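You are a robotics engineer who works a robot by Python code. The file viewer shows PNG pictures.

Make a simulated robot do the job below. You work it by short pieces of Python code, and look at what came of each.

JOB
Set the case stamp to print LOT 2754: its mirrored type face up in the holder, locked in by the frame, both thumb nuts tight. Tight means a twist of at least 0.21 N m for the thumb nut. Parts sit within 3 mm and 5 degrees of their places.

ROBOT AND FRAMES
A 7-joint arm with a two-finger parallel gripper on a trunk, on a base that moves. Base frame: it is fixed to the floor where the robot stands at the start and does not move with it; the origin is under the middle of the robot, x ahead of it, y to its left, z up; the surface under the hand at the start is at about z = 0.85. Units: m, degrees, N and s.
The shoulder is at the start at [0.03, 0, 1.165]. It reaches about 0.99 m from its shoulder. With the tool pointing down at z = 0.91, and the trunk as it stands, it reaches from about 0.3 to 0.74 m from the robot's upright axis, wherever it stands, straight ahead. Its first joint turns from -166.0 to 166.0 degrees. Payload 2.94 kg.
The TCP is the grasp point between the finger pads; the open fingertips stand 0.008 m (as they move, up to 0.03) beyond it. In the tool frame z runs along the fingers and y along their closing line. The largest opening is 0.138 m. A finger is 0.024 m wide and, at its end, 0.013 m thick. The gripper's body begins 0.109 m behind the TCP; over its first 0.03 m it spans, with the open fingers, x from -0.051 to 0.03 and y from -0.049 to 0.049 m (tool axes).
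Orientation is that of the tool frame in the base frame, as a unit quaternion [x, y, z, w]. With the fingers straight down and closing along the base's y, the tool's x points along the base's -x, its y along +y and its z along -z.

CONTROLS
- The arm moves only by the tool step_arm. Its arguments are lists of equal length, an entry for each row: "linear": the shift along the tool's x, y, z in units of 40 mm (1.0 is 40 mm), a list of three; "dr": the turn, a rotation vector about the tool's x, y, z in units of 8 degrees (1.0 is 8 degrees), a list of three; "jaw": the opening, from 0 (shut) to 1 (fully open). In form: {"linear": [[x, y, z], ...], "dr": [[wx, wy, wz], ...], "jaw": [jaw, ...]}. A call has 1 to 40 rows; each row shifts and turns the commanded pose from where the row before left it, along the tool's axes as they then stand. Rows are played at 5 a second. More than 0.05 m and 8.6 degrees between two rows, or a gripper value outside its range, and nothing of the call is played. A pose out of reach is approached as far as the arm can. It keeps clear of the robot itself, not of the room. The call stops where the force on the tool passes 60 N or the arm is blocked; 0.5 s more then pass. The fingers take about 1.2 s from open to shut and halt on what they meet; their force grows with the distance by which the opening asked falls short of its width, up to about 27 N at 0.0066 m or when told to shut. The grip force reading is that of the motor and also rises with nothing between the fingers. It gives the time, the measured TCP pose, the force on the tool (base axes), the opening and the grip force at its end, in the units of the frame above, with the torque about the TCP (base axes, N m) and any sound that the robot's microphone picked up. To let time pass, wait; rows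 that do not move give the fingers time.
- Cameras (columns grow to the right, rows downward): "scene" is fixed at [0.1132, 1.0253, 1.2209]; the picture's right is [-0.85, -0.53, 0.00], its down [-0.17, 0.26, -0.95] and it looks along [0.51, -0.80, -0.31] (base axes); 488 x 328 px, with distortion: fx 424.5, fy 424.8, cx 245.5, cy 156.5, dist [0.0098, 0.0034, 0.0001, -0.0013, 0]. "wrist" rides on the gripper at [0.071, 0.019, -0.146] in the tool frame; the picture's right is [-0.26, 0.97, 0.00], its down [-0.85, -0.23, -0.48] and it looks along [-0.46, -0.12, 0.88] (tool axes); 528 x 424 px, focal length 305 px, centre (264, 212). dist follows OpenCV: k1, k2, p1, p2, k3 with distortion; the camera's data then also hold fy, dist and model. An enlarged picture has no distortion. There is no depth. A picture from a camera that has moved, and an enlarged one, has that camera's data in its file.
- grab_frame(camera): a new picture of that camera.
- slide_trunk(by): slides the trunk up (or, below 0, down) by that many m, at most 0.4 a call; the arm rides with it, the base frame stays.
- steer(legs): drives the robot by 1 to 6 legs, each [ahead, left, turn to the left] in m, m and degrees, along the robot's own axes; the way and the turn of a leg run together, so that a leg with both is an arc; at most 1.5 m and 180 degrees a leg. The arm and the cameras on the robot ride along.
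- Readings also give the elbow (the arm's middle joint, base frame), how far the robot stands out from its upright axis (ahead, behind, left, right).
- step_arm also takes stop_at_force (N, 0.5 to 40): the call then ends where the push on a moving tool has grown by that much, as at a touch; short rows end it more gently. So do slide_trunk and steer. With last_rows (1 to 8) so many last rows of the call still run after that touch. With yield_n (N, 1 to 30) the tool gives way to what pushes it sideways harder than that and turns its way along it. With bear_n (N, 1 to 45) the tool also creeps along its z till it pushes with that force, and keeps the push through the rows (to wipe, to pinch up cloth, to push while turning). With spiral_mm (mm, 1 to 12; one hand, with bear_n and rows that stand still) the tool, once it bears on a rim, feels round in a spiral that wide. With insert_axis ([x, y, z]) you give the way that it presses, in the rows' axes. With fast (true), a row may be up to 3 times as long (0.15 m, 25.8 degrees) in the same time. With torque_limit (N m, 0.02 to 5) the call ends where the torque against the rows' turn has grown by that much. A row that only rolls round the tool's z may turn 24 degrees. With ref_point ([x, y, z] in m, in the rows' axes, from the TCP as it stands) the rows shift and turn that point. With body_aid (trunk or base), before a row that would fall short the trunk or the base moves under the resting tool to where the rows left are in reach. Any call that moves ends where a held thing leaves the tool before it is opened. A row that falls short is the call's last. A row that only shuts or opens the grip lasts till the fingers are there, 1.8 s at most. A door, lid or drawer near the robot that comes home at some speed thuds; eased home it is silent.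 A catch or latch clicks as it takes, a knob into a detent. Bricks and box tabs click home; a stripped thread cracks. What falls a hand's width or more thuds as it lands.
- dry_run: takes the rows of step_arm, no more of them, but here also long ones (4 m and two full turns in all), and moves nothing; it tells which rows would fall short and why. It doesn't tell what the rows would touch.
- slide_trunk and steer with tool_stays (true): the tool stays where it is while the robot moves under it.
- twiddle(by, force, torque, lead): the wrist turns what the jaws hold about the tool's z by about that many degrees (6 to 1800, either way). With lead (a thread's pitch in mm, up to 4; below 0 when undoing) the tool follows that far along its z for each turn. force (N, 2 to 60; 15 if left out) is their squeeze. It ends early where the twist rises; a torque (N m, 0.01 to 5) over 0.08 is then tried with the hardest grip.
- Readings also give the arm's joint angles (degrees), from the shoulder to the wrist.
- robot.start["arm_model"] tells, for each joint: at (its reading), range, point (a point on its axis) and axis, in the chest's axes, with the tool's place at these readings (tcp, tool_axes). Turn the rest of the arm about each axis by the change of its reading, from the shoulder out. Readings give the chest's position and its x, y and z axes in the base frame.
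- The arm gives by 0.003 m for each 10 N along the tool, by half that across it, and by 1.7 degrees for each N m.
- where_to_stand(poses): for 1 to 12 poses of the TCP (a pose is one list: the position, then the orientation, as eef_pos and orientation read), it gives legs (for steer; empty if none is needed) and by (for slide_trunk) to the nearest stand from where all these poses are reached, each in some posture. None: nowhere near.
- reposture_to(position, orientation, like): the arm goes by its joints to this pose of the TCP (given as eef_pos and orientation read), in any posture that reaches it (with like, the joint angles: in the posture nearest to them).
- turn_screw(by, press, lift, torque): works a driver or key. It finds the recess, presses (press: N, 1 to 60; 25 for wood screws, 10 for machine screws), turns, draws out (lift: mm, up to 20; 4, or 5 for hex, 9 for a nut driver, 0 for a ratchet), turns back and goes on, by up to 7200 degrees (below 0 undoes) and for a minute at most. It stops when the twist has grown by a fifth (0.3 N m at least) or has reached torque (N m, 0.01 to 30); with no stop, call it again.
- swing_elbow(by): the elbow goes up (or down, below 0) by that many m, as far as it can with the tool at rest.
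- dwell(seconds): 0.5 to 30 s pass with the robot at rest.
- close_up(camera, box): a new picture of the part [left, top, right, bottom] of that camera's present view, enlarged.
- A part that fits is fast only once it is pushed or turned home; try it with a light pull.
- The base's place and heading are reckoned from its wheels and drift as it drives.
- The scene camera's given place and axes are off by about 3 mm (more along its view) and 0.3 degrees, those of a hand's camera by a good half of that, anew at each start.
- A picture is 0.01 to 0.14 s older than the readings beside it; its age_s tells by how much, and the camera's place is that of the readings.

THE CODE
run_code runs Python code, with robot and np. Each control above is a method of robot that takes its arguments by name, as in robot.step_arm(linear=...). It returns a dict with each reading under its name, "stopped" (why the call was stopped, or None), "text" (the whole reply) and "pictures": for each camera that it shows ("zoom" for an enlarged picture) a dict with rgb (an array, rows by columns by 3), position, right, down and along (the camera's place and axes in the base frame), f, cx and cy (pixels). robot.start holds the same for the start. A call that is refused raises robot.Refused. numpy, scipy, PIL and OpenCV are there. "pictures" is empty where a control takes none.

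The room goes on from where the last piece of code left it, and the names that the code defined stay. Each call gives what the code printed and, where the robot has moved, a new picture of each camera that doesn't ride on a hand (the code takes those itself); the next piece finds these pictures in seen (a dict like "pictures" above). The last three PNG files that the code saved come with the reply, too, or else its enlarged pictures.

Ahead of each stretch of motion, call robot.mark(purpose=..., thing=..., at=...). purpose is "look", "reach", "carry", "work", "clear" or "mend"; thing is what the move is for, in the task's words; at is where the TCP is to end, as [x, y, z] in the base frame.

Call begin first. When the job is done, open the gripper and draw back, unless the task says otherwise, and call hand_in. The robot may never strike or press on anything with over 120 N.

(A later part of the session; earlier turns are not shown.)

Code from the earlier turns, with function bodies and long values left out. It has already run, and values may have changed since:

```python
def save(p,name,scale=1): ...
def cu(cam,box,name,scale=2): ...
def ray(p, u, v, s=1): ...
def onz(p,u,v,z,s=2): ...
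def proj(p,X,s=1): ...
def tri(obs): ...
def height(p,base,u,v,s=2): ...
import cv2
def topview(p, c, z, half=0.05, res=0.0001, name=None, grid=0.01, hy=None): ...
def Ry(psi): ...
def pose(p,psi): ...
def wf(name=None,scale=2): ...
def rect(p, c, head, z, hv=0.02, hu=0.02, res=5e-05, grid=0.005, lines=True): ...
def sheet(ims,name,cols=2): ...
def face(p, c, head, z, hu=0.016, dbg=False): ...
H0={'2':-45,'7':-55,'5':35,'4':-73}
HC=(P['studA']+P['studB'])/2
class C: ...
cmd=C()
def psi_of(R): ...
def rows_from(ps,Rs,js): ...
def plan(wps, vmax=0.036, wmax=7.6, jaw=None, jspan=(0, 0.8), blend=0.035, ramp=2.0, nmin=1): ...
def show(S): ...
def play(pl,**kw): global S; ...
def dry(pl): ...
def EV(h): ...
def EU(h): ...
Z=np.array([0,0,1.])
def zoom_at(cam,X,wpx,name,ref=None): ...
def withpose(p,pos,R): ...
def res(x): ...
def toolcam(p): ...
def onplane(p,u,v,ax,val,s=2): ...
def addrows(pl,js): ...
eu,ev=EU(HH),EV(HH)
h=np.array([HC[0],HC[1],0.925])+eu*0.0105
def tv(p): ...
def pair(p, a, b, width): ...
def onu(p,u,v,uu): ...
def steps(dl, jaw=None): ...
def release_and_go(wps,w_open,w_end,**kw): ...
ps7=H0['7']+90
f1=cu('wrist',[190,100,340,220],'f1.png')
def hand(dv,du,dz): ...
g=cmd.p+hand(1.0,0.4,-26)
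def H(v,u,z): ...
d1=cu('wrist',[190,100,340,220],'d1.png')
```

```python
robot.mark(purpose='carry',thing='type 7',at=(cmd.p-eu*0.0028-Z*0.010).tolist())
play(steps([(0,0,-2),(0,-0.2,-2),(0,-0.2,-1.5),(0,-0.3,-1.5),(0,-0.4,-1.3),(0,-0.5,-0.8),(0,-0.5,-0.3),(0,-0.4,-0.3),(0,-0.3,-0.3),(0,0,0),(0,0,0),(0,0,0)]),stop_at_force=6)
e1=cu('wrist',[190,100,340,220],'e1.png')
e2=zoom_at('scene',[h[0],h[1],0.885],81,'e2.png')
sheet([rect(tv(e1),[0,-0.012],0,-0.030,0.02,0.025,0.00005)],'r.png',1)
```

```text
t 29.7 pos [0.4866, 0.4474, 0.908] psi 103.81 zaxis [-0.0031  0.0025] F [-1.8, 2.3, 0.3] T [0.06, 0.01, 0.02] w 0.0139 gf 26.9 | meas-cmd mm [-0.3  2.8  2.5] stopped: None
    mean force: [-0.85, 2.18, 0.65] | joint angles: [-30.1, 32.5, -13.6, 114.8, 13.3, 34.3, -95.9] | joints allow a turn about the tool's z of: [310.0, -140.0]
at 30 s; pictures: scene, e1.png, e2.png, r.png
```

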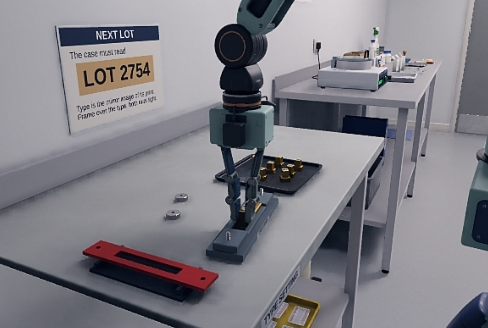

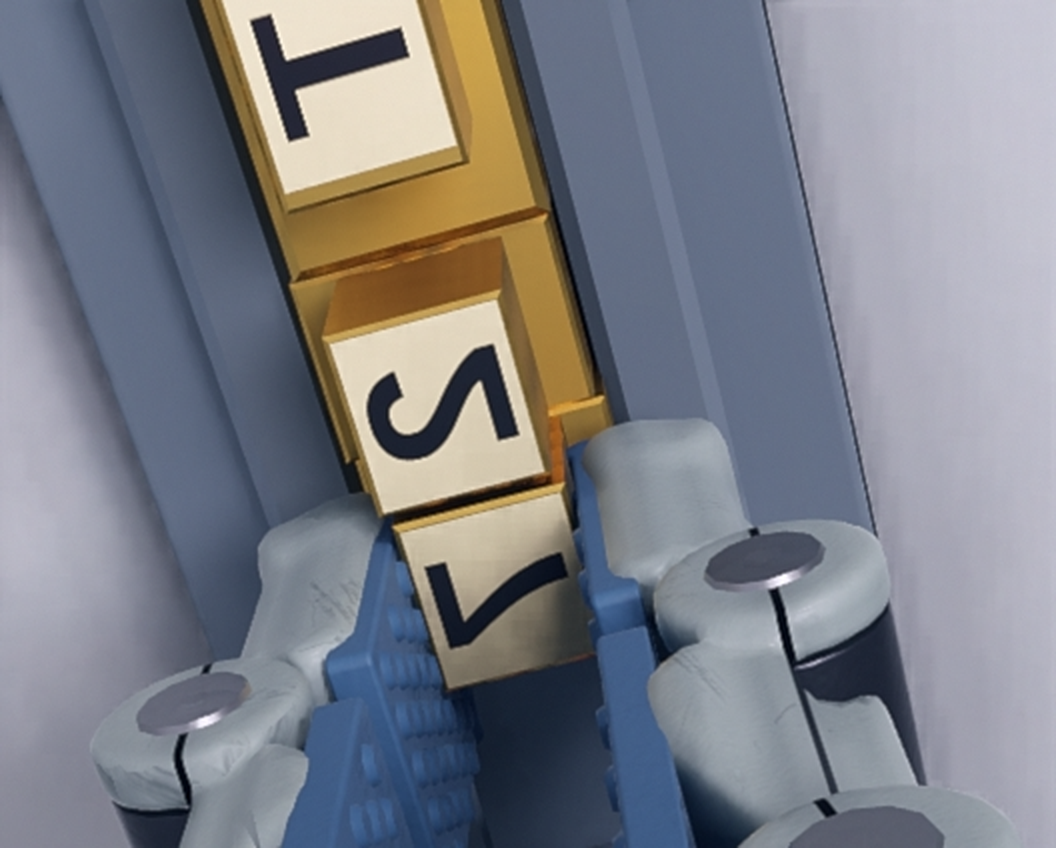

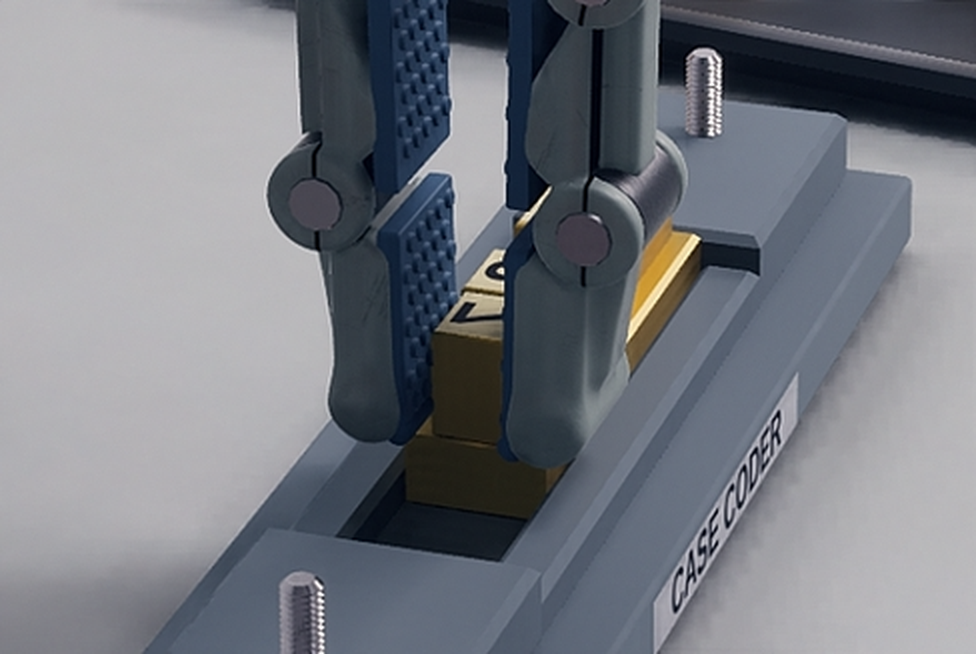

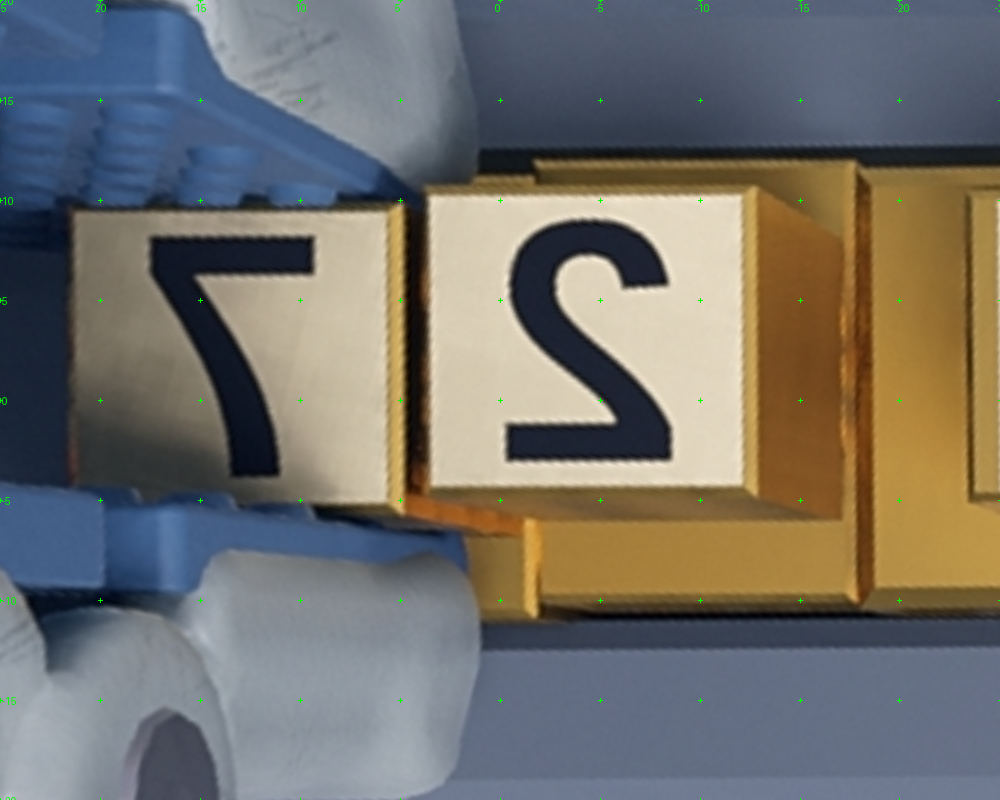

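```python
SET7=cmd.p.copy()
robot.mark(purpose='clear',thing='type 7',at=cmd.p.tolist())
play(steps([(0.3,0,-0.3),(0,0,0)],jaw=[0,0.024]))
g=np.array([0.5366-0.0004,0.1825+0.0021,0.922])+0.0055*EU(H0['5']); ps5=H0['5']+90
pl=plan([(cmd.p+Z*0.048+eu*0.001,None),(g+Z*0.03,ps5),(g,ps5)],jaw=0.024,blend=0.022,vmax=0.030,ramp=2.5)
r=robot.dry_run(**rows_from(*pl)); print(r['text'])
if 'every row' in r['text']:
    robot.mark(purpose='reach',thing='type 5',at=[g[0],g[1],0.896])
    play(pl)
    wF=wf('wF.png')
    f1=cu('wrist',[190,100,340,220],'f1.png')
    f2=zoom_at('scene',[h[0],h[1],0.885],81,'f2.png')
    for z in (-0.039,-0.041): print(face(tv(f1),[0,-0.005],0,z))
```

```text
t 30.4 pos [0.4875, 0.4441, 0.9062] psi 103.65 zaxis [-0.0047  0.0037] F [-0.5, 0.5, 0.1] T [0.0, 0.03, 0.01] w 0.024 gf 0.1 | meas-cmd mm [ 0.3 -0.5  1. ] stopped: None
    joint angles: [-29.9, 32.6, -13.5, 114.8, 13.3, 34.2, -96.1] | joints allow a turn about the tool's z of: [310.0, -140.0]
every row is in reach
t 33.7 pos [0.533, 0.1902, 0.9247] psi 128.82 zaxis [ 0.0018 -0.0009] F [-0.1, 0.0, -0.6] T [-0.02, -0.02, -0.03] w 0.024 gf 0.0 | meas-cmd mm [0.3 1.3 2.7] stopped: None
    joint angles: [4.4, 33.7, -11.8, 107.5, 10.3, 39.8, -150.8] | joints allow a turn about the tool's z of: [360.0, -80.0]
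(array([-0.0021, -0.0067, -0.039 ]), np.float64(0.40150102973564644), np.float64(13.9592504861022), np.float64(12.923437793755944))
(array([-0.0019, -0.006 , -0.041 ]), np.float64(0.4130690969122026), np.float64(14.064623827679457), np.float64(13.036352076663237))
at 34 s; pictures: scene, wF.png, f1.png, f2.png
```

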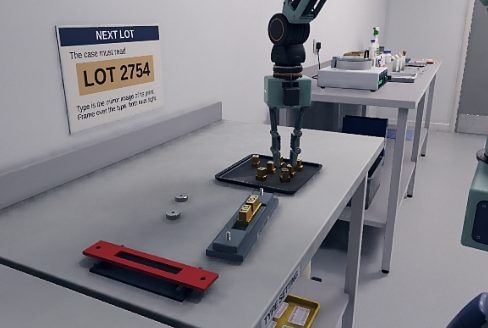

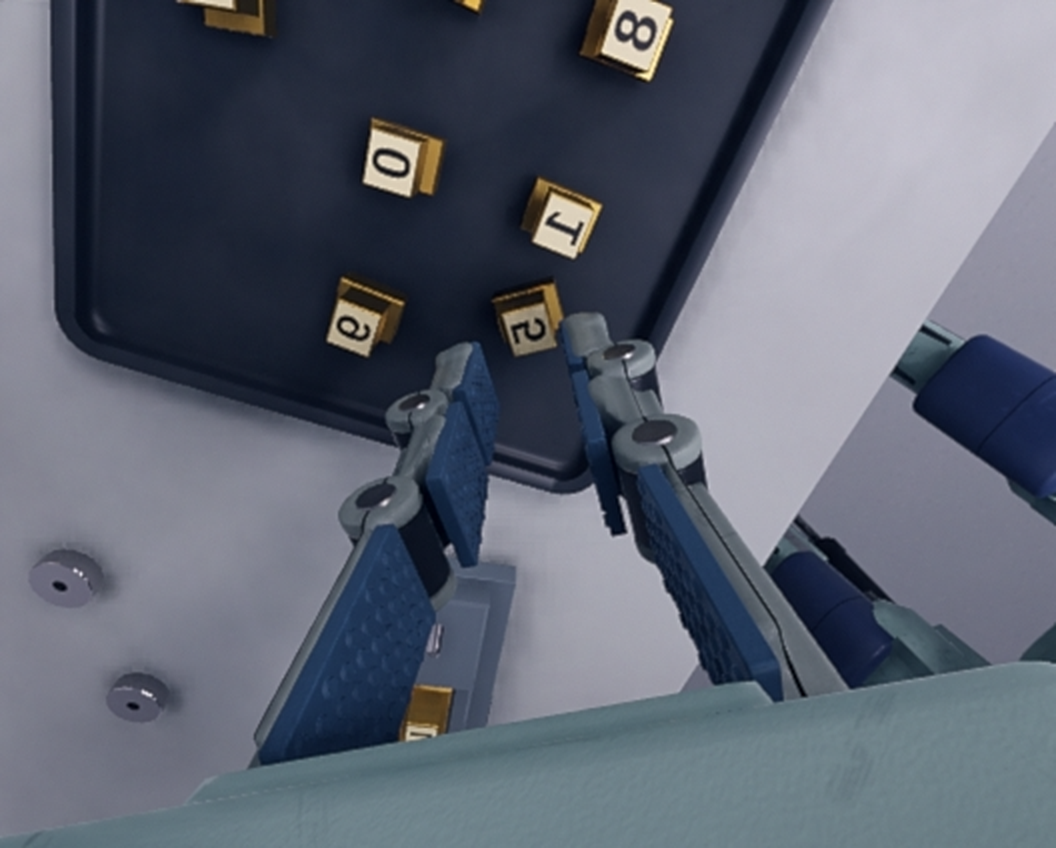

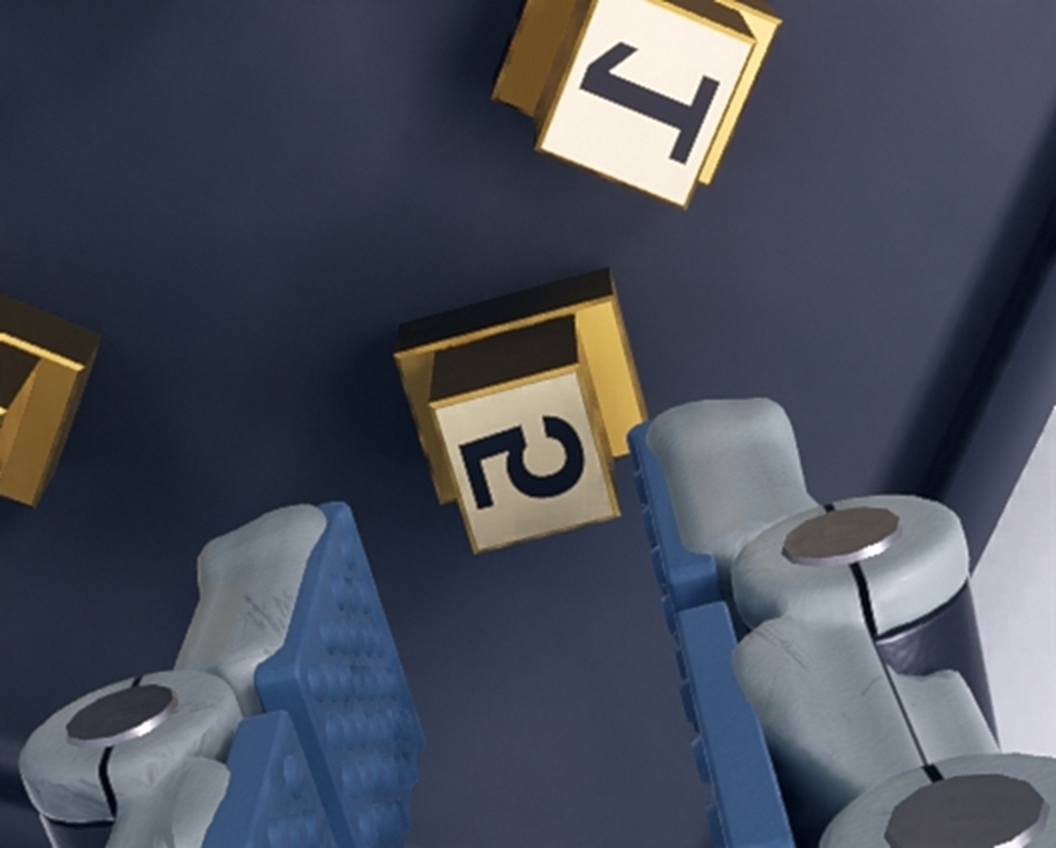

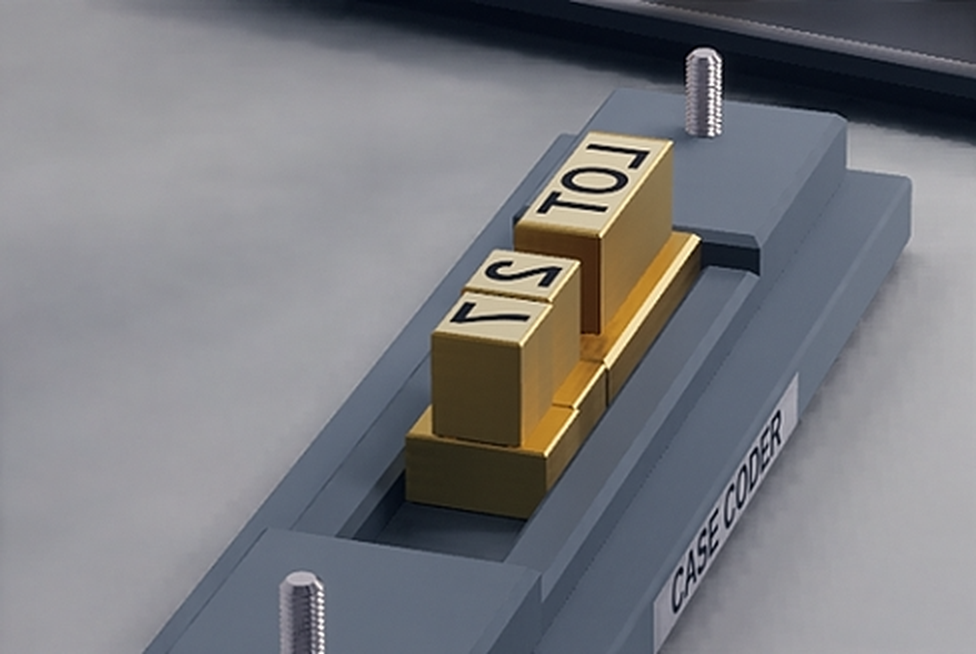

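```python
g=cmd.p+hand(-2.0,-0.4,-26.2)
robot.mark(purpose='reach',thing='type 5',at=g.tolist())
play(addrows(plan([(g,None)],vmax=0.012),[0.018,0.0]))
G5=cmd.p.copy()
c1=cu('wrist',[190,100,340,220],'c1.png')
```

```text
t 35.8 pos [0.5321, 0.1875, 0.8961] psi 129.43 zaxis [0.0009 0.0018] F [0.5, 1.1, 0.5] T [0.02, 0.01, 0.03] w 0.0138 gf 26.4 | meas-cmd mm [0.7 0.2 0.3] stopped: None
    mean force: [-0.1, 0.14, -0.05] | joint angles: [5.9, 36.9, -10.5, 107.7, 10.8, 36.3, -152.0] | joints allow a turn about the tool's z of: [360.0, -80.0]
at 36 s; pictures: scene, c1.png
```

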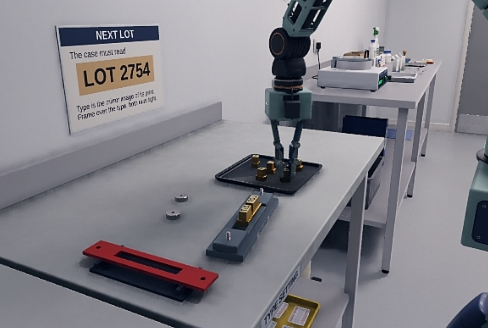

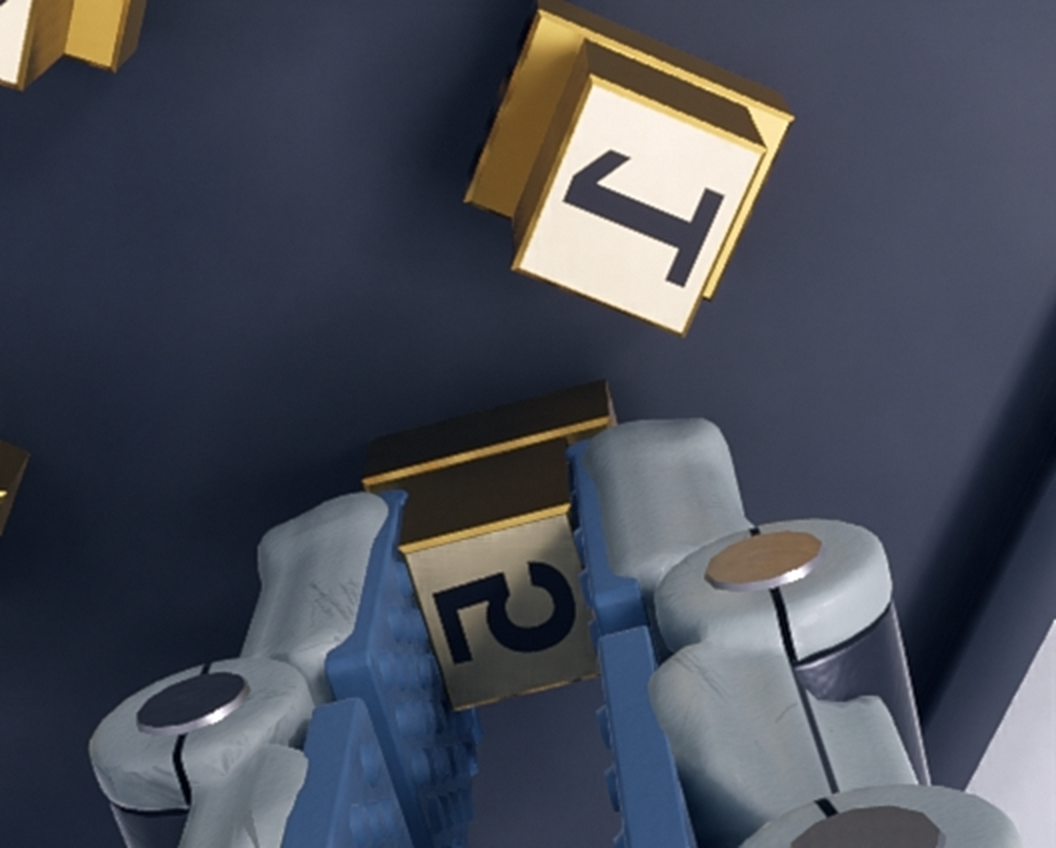

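```python
robot.mark(purpose='carry',thing='type 5',at=H(0,38.6,0.9052).tolist())
play(plan([(cmd.p+Z*0.062,None),(H(0,44,0.965),103.7),(H(0.2,41.0,0.9150),103.7)],blend=0.022,vmax=0.028,ramp=3))
d1=cu('wrist',[190,100,340,220],'d1.png')
d2=zoom_at('scene',H(0,35,0.885),81,'d2.png')
d1b=cu('wrist',[190,100,340,220],'d1.png')
print(cv2.phaseCorrelate(np.float32(d1['rgb'][:150,100:400,0]),np.float32(d1b['rgb'][:150,100:400,0])))
sheet([rect(tv(d1b),[0,-0.012],0,-0.040,0.02,0.025,0.00005)],'r.png',1)
```

```text
t 39.6 pos [0.483, 0.4617, 0.9143] psi 103.81 zaxis [-0.0016  0.0012] F [-0.1, 1.3, 0.0] T [0.03, 0.02, -0.03] w 0.0138 gf 26.7 | meas-cmd mm [-0.1  0.8 -0.7] stopped: None
    joint angles: [-31.6, 31.6, -12.9, 114.5, 12.1, 35.2, -92.8] | joints allow a turn about the tool's z of: [310.0, -140.0]
((-0.029085558674381673, -0.010129120246304524), 1.00276846792433)
at 40 s; pictures: scene, d2.png, d1.png, r.png
```

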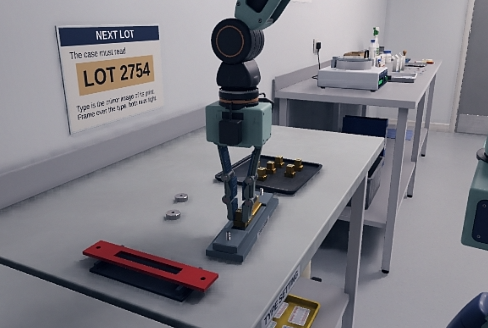

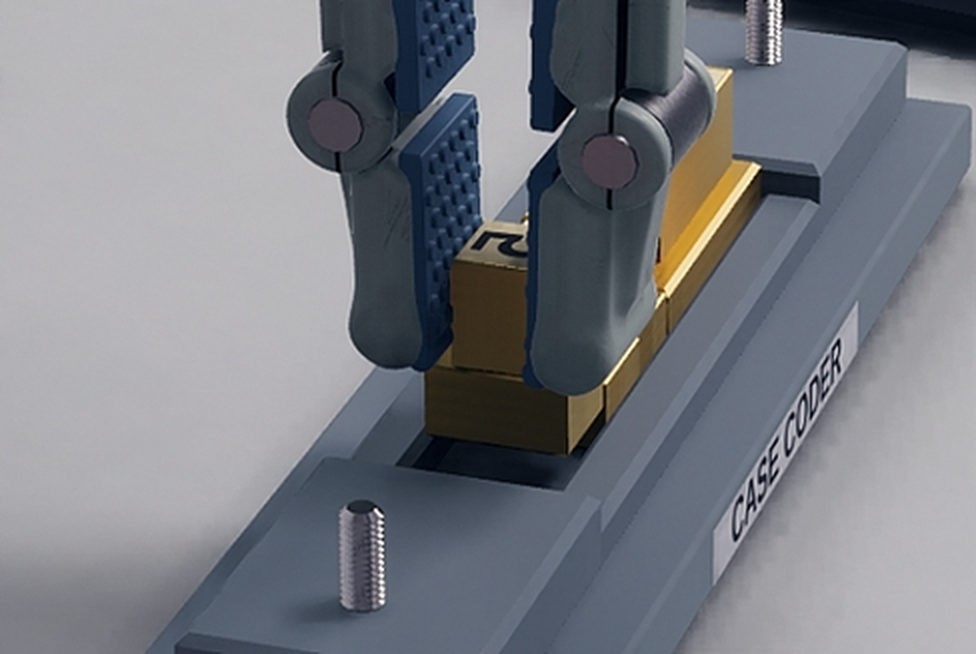

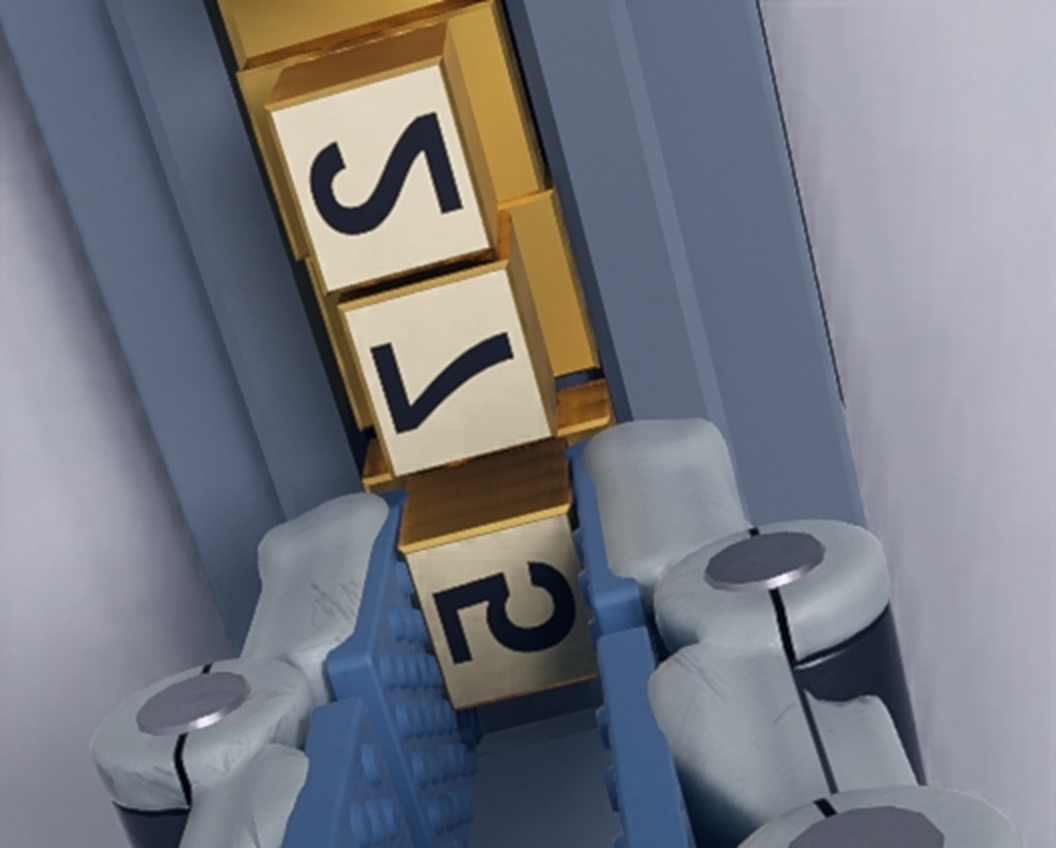

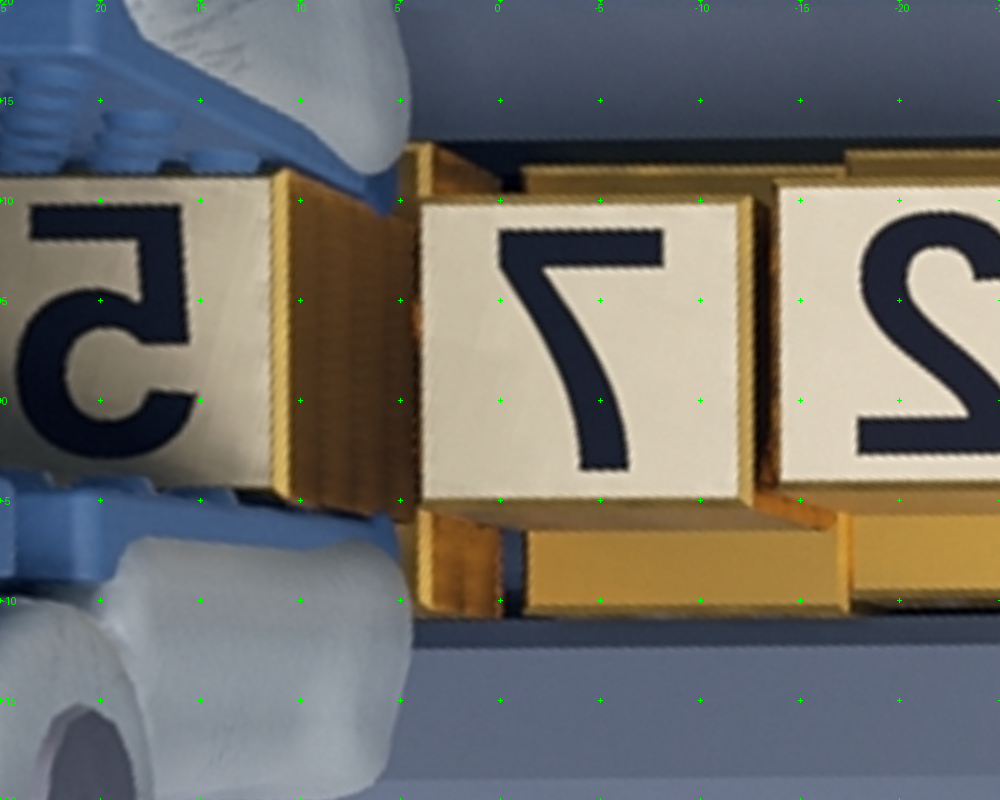

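```python
robot.mark(purpose='carry',thing='type 5',at=(cmd.p-eu*0.002-Z*0.0098).tolist())
play(steps([(0.4,0,-2),(0.2,0,-2),(0,0,-1.5),(0,0,-1.5),(0,-0.3,-1.2),(0,-0.5,-0.8),(0,-0.5,-0.3),(0,-0.4,-0.3),(0,-0.3,-0.2),(0,0,0),(0,0,0),(0,0,0)]),stop_at_force=8)
e1=cu('wrist',[190,100,340,220],'e1.png')
e2=zoom_at('scene',H(0,35,0.885),81,'e2.png')
sheet([rect(tv(e1),[0,-0.012],0,-0.030,0.02,0.035,0.00006)],'r.png',1)
```

```text
t 42.2 pos [0.4835, 0.4601, 0.9076] psi 103.81 zaxis [-0.0003  0.0028] F [-0.9, 0.3, 2.9] T [0.02, 0.01, 0.0] w 0.0138 gf 26.9 | meas-cmd mm [-0.7  1.   2.4] stopped: None
    mean force: [-0.81, 0.69, 2.71] | joint angles: [-31.0, 32.6, -12.5, 114.5, 12.3, 34.1, -93.2] | joints allow a turn about the tool's z of: [310.0, -140.0]
at 42 s; pictures: scene, e1.png, e2.png, r.png
```

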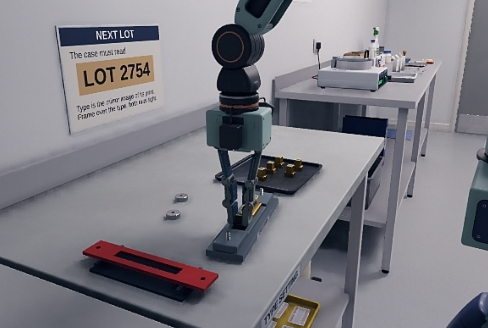

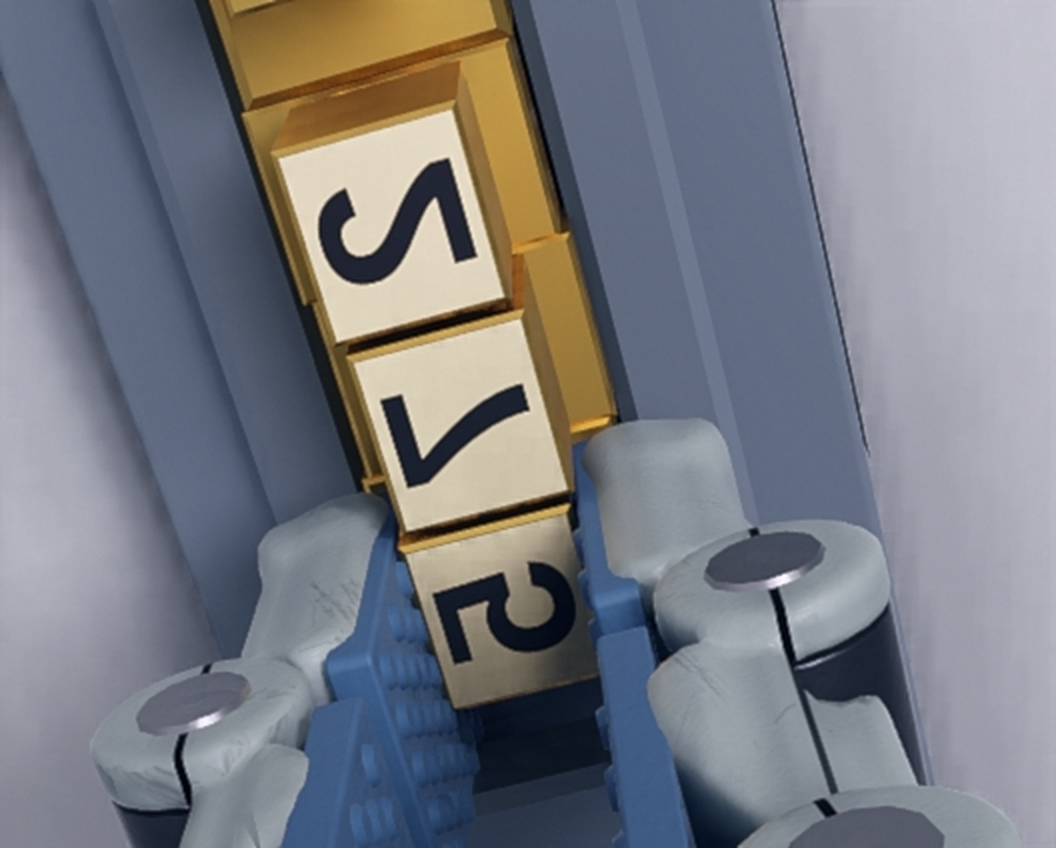

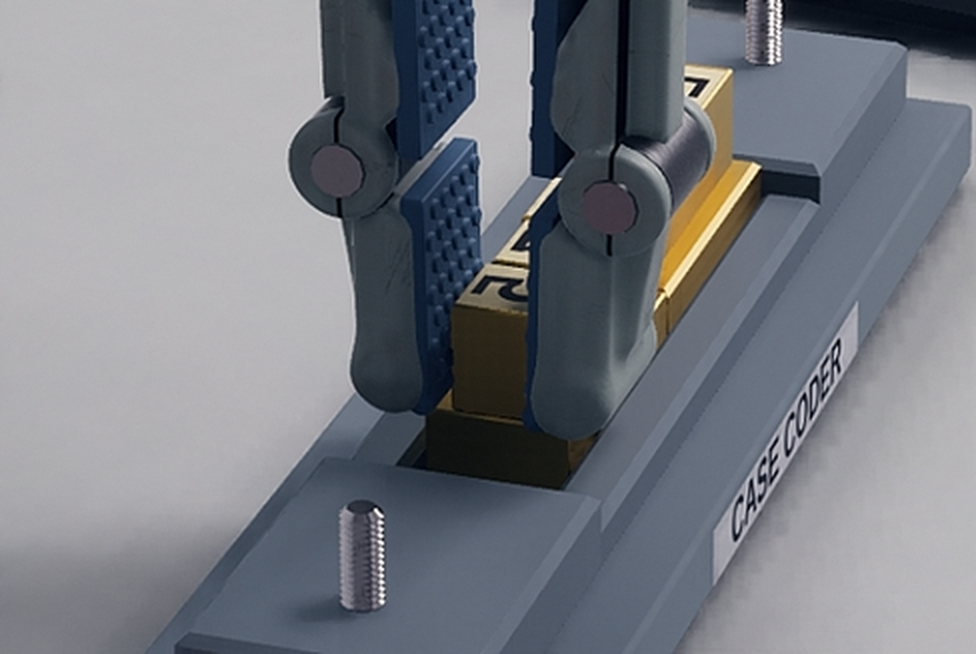

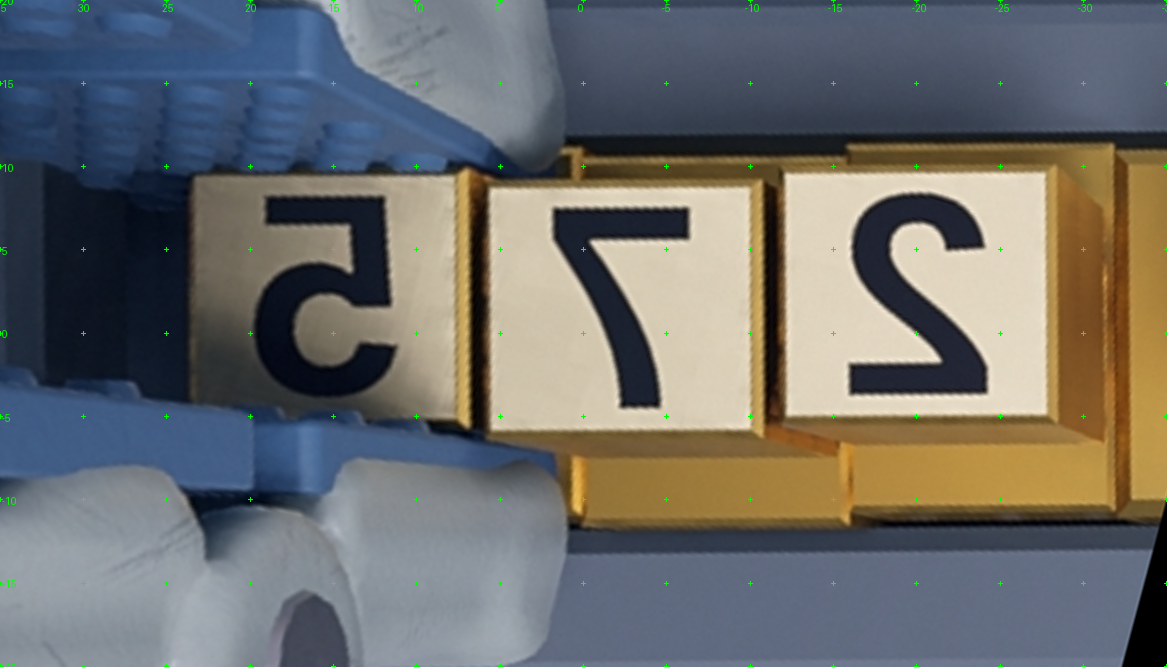

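```python
SET5=cmd.p.copy()
robot.mark(purpose='clear',thing='type 5',at=cmd.p.tolist())
play(steps([(0,-0.4,0.3),(0,0,0),(0,0,0)],jaw=[0,0,0.024]))
g=np.array([0.6495,0.1292+0.0035,0.922])+0.0055*EU(H0['4']); ps4=H0['4']+90
pl=plan([(cmd.p+Z*0.048+eu*0.001,None),(g+Z*0.03,ps4),(g,ps4)],jaw=0.024,blend=0.022,vmax=0.032,ramp=2.5)
robot.mark(purpose='reach',thing='type 4',at=[g[0],g[1],0.896])
play(pl)
wG=wf('wG.png')
f1=cu('wrist',[190,100,340,220],'f1.png')
f2=zoom_at('scene',H(0,20,0.885),81,'f2.png')
for z in (-0.039,-0.041): print(face(tv(f1),[0,-0.005],0,z))
```

```text
t 43.4 pos [0.4846, 0.4596, 0.9062] psi 103.81 zaxis [0.0028 0.0003] F [-0.4, 0.9, -0.6] T [-0.02, -0.01, 0.0] w 0.0242 gf 0.1 | meas-cmd mm [0.3 0.9 0.7] stopped: None
    mean force: [-0.4, 0.33, 0.82] | joint angles: [-31.0, 32.7, -12.6, 114.6, 12.2, 33.8, -93.2] | joints allow a turn about the tool's z of: [310.0, -140.0]
t 47.2 pos [0.6563, 0.1348, 0.9228] psi 15.40 zaxis [-0.0022  0.0017] F [-0.3, -0.8, 0.2] T [-0.02, -0.02, -0.01] w 0.0242 gf 0.0 | meas-cmd mm [1.5 0.7 0.8] stopped: None
    joint angles: [-2.3, 54.9, -32.5, 74.1, 30.7, 59.8, -49.6] | joints allow a turn about the tool's z of: [240.0, -170.0]
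(array([ 0.0011, -0.0073, -0.039 ]), np.float64(-0.01037265128432259), np.float64(14.134337999775292), np.float64(13.095810165915427))
(array([ 0.0014, -0.0066, -0.041 ]), np.float64(0.026173356914840188), np.float64(14.2773570202254), np.float64(13.237349232826777))
at 47 s; pictures: scene, wG.png, f1.png, f2.png
```

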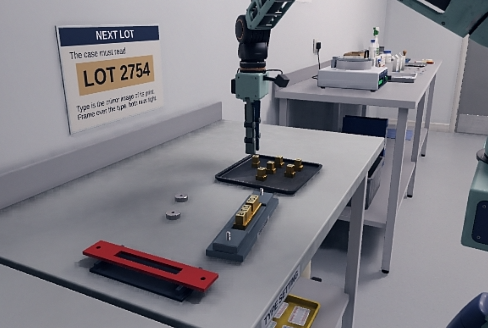

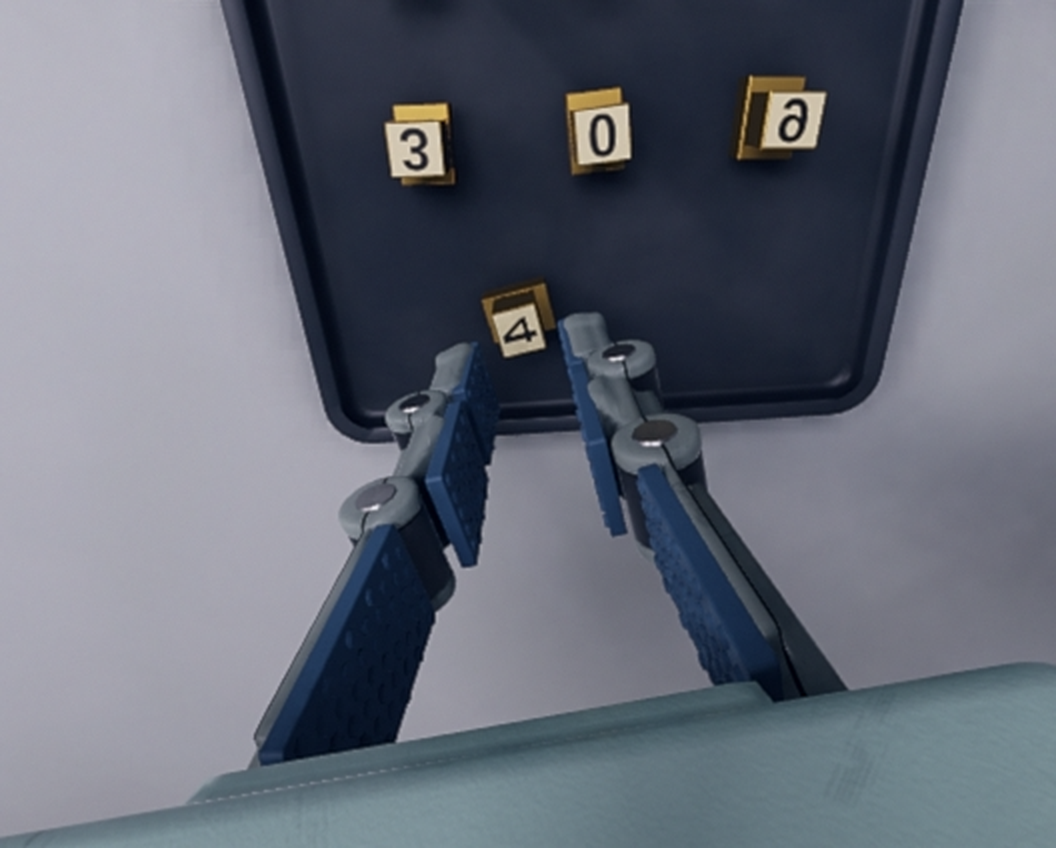

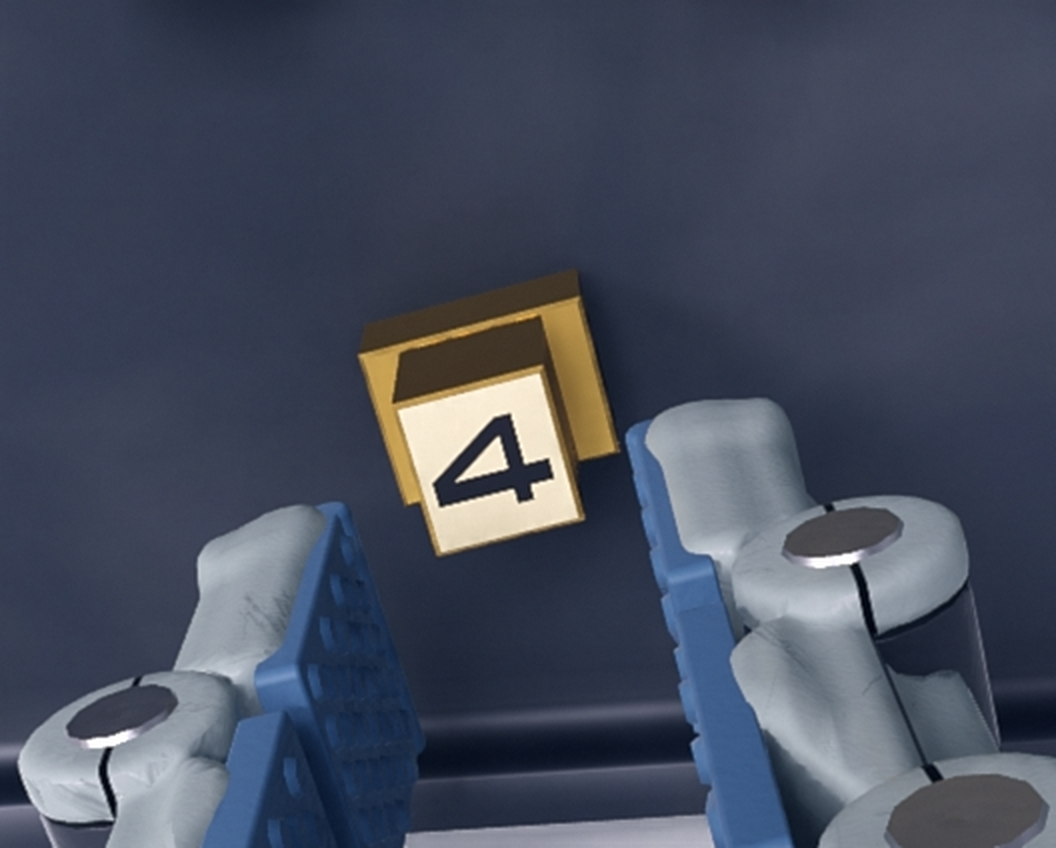

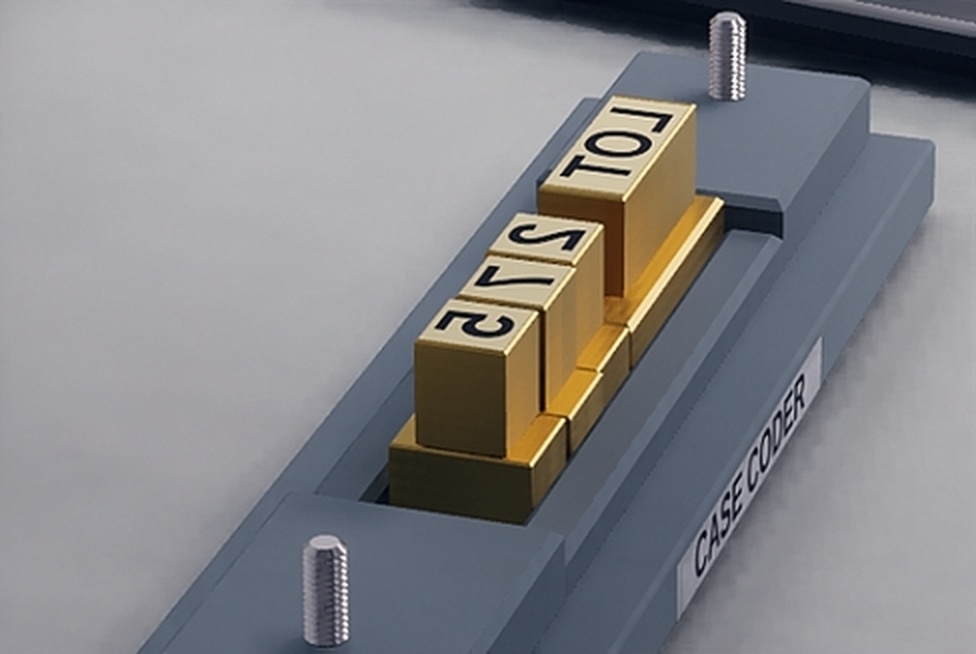

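```python
g=cmd.p+hand(1.25,-0.5,-25.0)
robot.mark(purpose='reach',thing='type 4',at=g.tolist())
play(addrows(plan([(g,None)],vmax=0.012),[0.018,0.0]))
G4=cmd.p.copy()
c1=cu('wrist',[190,100,340,220],'c1.png')
sheet([rect(tv(c1),[0,-0.012],0,-0.031,0.02,0.025,0.00005)],'r.png',1)
```

```text
t 49.4 pos [0.6539, 0.133, 0.8992] psi 14.95 zaxis [-0.0022  0.0017] F [-0.1, -0.4, 0.0] T [0.0, -0.01, 0.02] w 0.0139 gf 27.0 | meas-cmd mm [-0.8  0.2  2.2] stopped: None
    mean force: [0.17, 0.28, -0.31] | joint angles: [-2.5, 57.2, -32.9, 74.7, 32.9, 57.6, -50.6] | joints allow a turn about the tool's z of: [240.0, -170.0]
at 49 s; pictures: scene, c1.png, r.png
```

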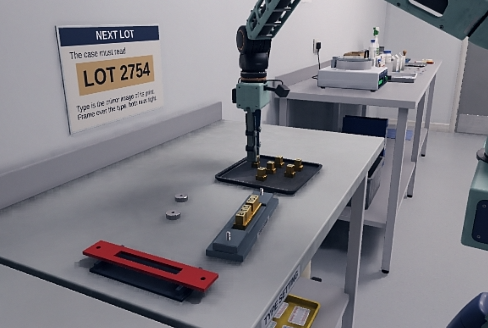

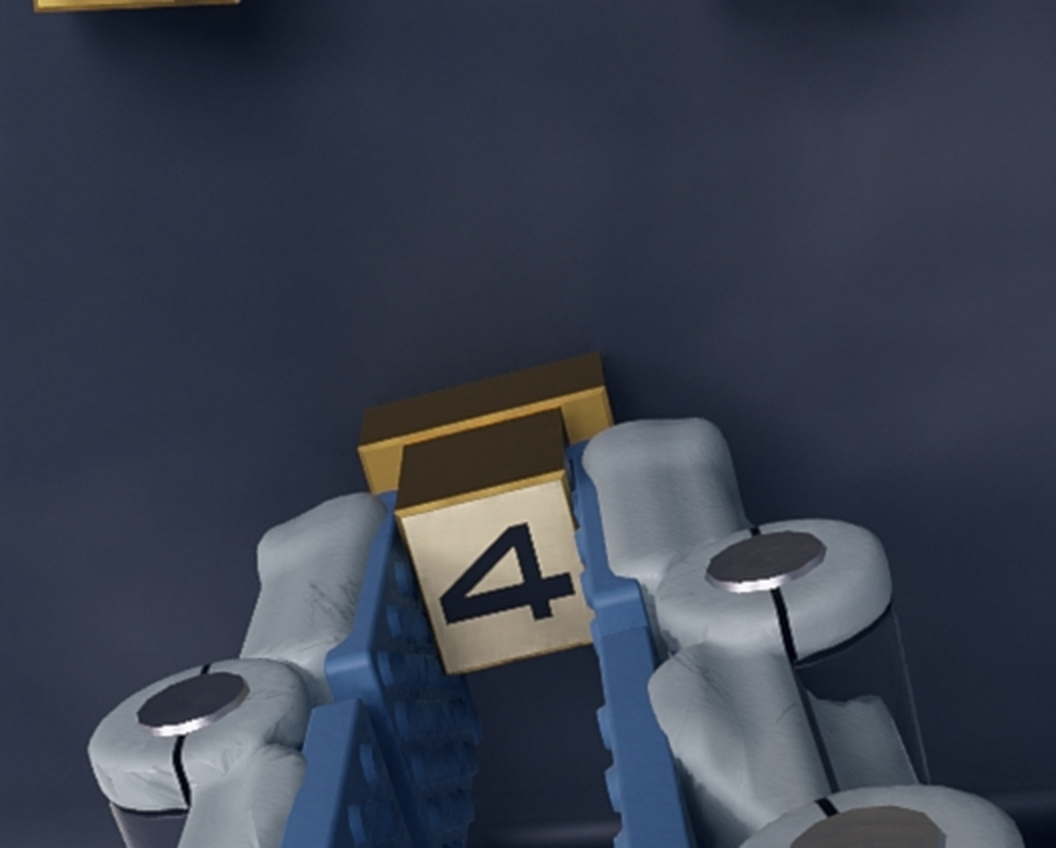

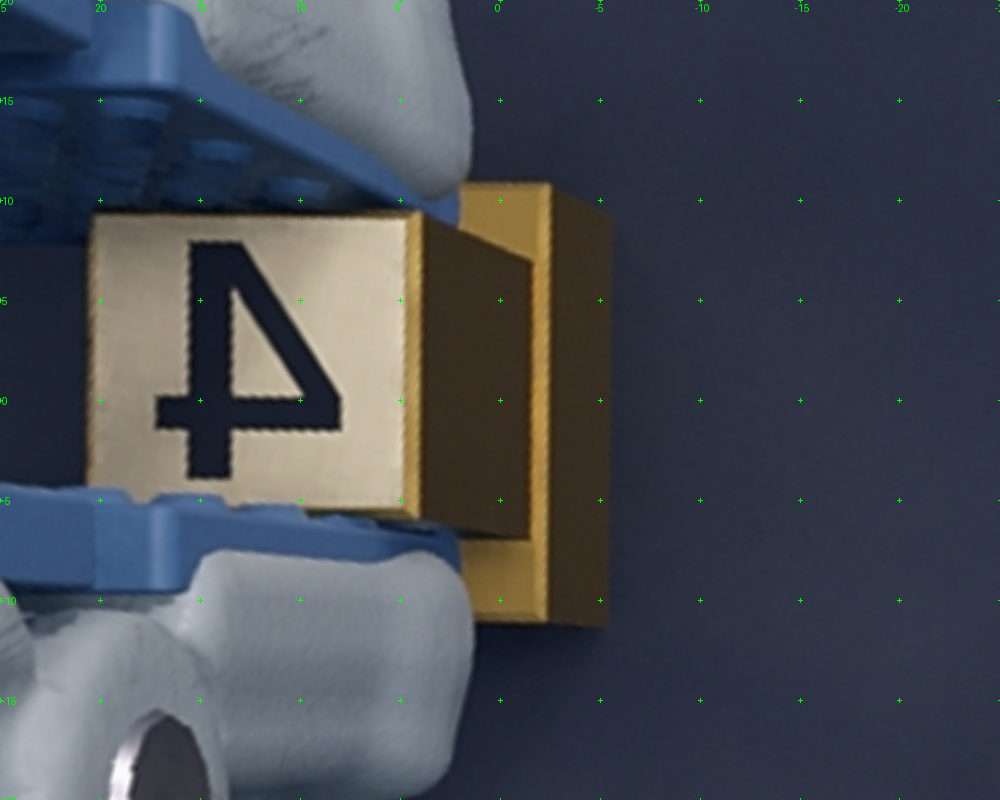

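```python
robot.mark(purpose='carry',thing='type 4',at=H(0.4,57.3,0.9072).tolist())
play(plan([(cmd.p+Z*0.062,None),(H(0.3,62,0.967),103.7),(H(0.4,59.5,0.9225),103.7)],blend=0.022,vmax=0.030,ramp=3))
d1=cu('wrist',[190,100,340,220],'d1.png')
d2=zoom_at('scene',H(0,50,0.885),81,'d2.png')
sheet([rect(tv(d1),[0,-0.012],0,-0.042,0.015,0.025,0.00005),rect(tv(d1),[0,-0.012],0,-0.047,0.015,0.025,0.00005)],'r.png',1)
for z in (-0.029,-0.031): print(face(tv(d1),[0,-0.024],0,z,hu=0.0085))
```

```text
t 53.8 pos [0.4758, 0.4785, 0.9254] psi 103.81 zaxis [-0.0012 -0.0016] F [-0.5, -0.2, -0.8] T [-0.01, -0.01, -0.01] w 0.0139 gf 26.6 | meas-cmd mm [-3.  -0.4  2.9] stopped: None
    joint angles: [-33.8, 30.3, -12.8, 114.2, 10.7, 36.8, -89.3] | joints allow a turn about the tool's z of: [310.0, -140.0]
(array([ 0.0035, -0.0234, -0.029 ]), np.float64(0.26834206685723544), np.float64(13.855838288850387), np.float64(12.881342620754967))
(array([ 0.0037, -0.0229, -0.031 ]), np.float64(0.24497348531848673), np.float64(14.007768585708341), np.float64(13.054721520840934))
at 54 s; pictures: scene, d1.png, d2.png, r.png
```

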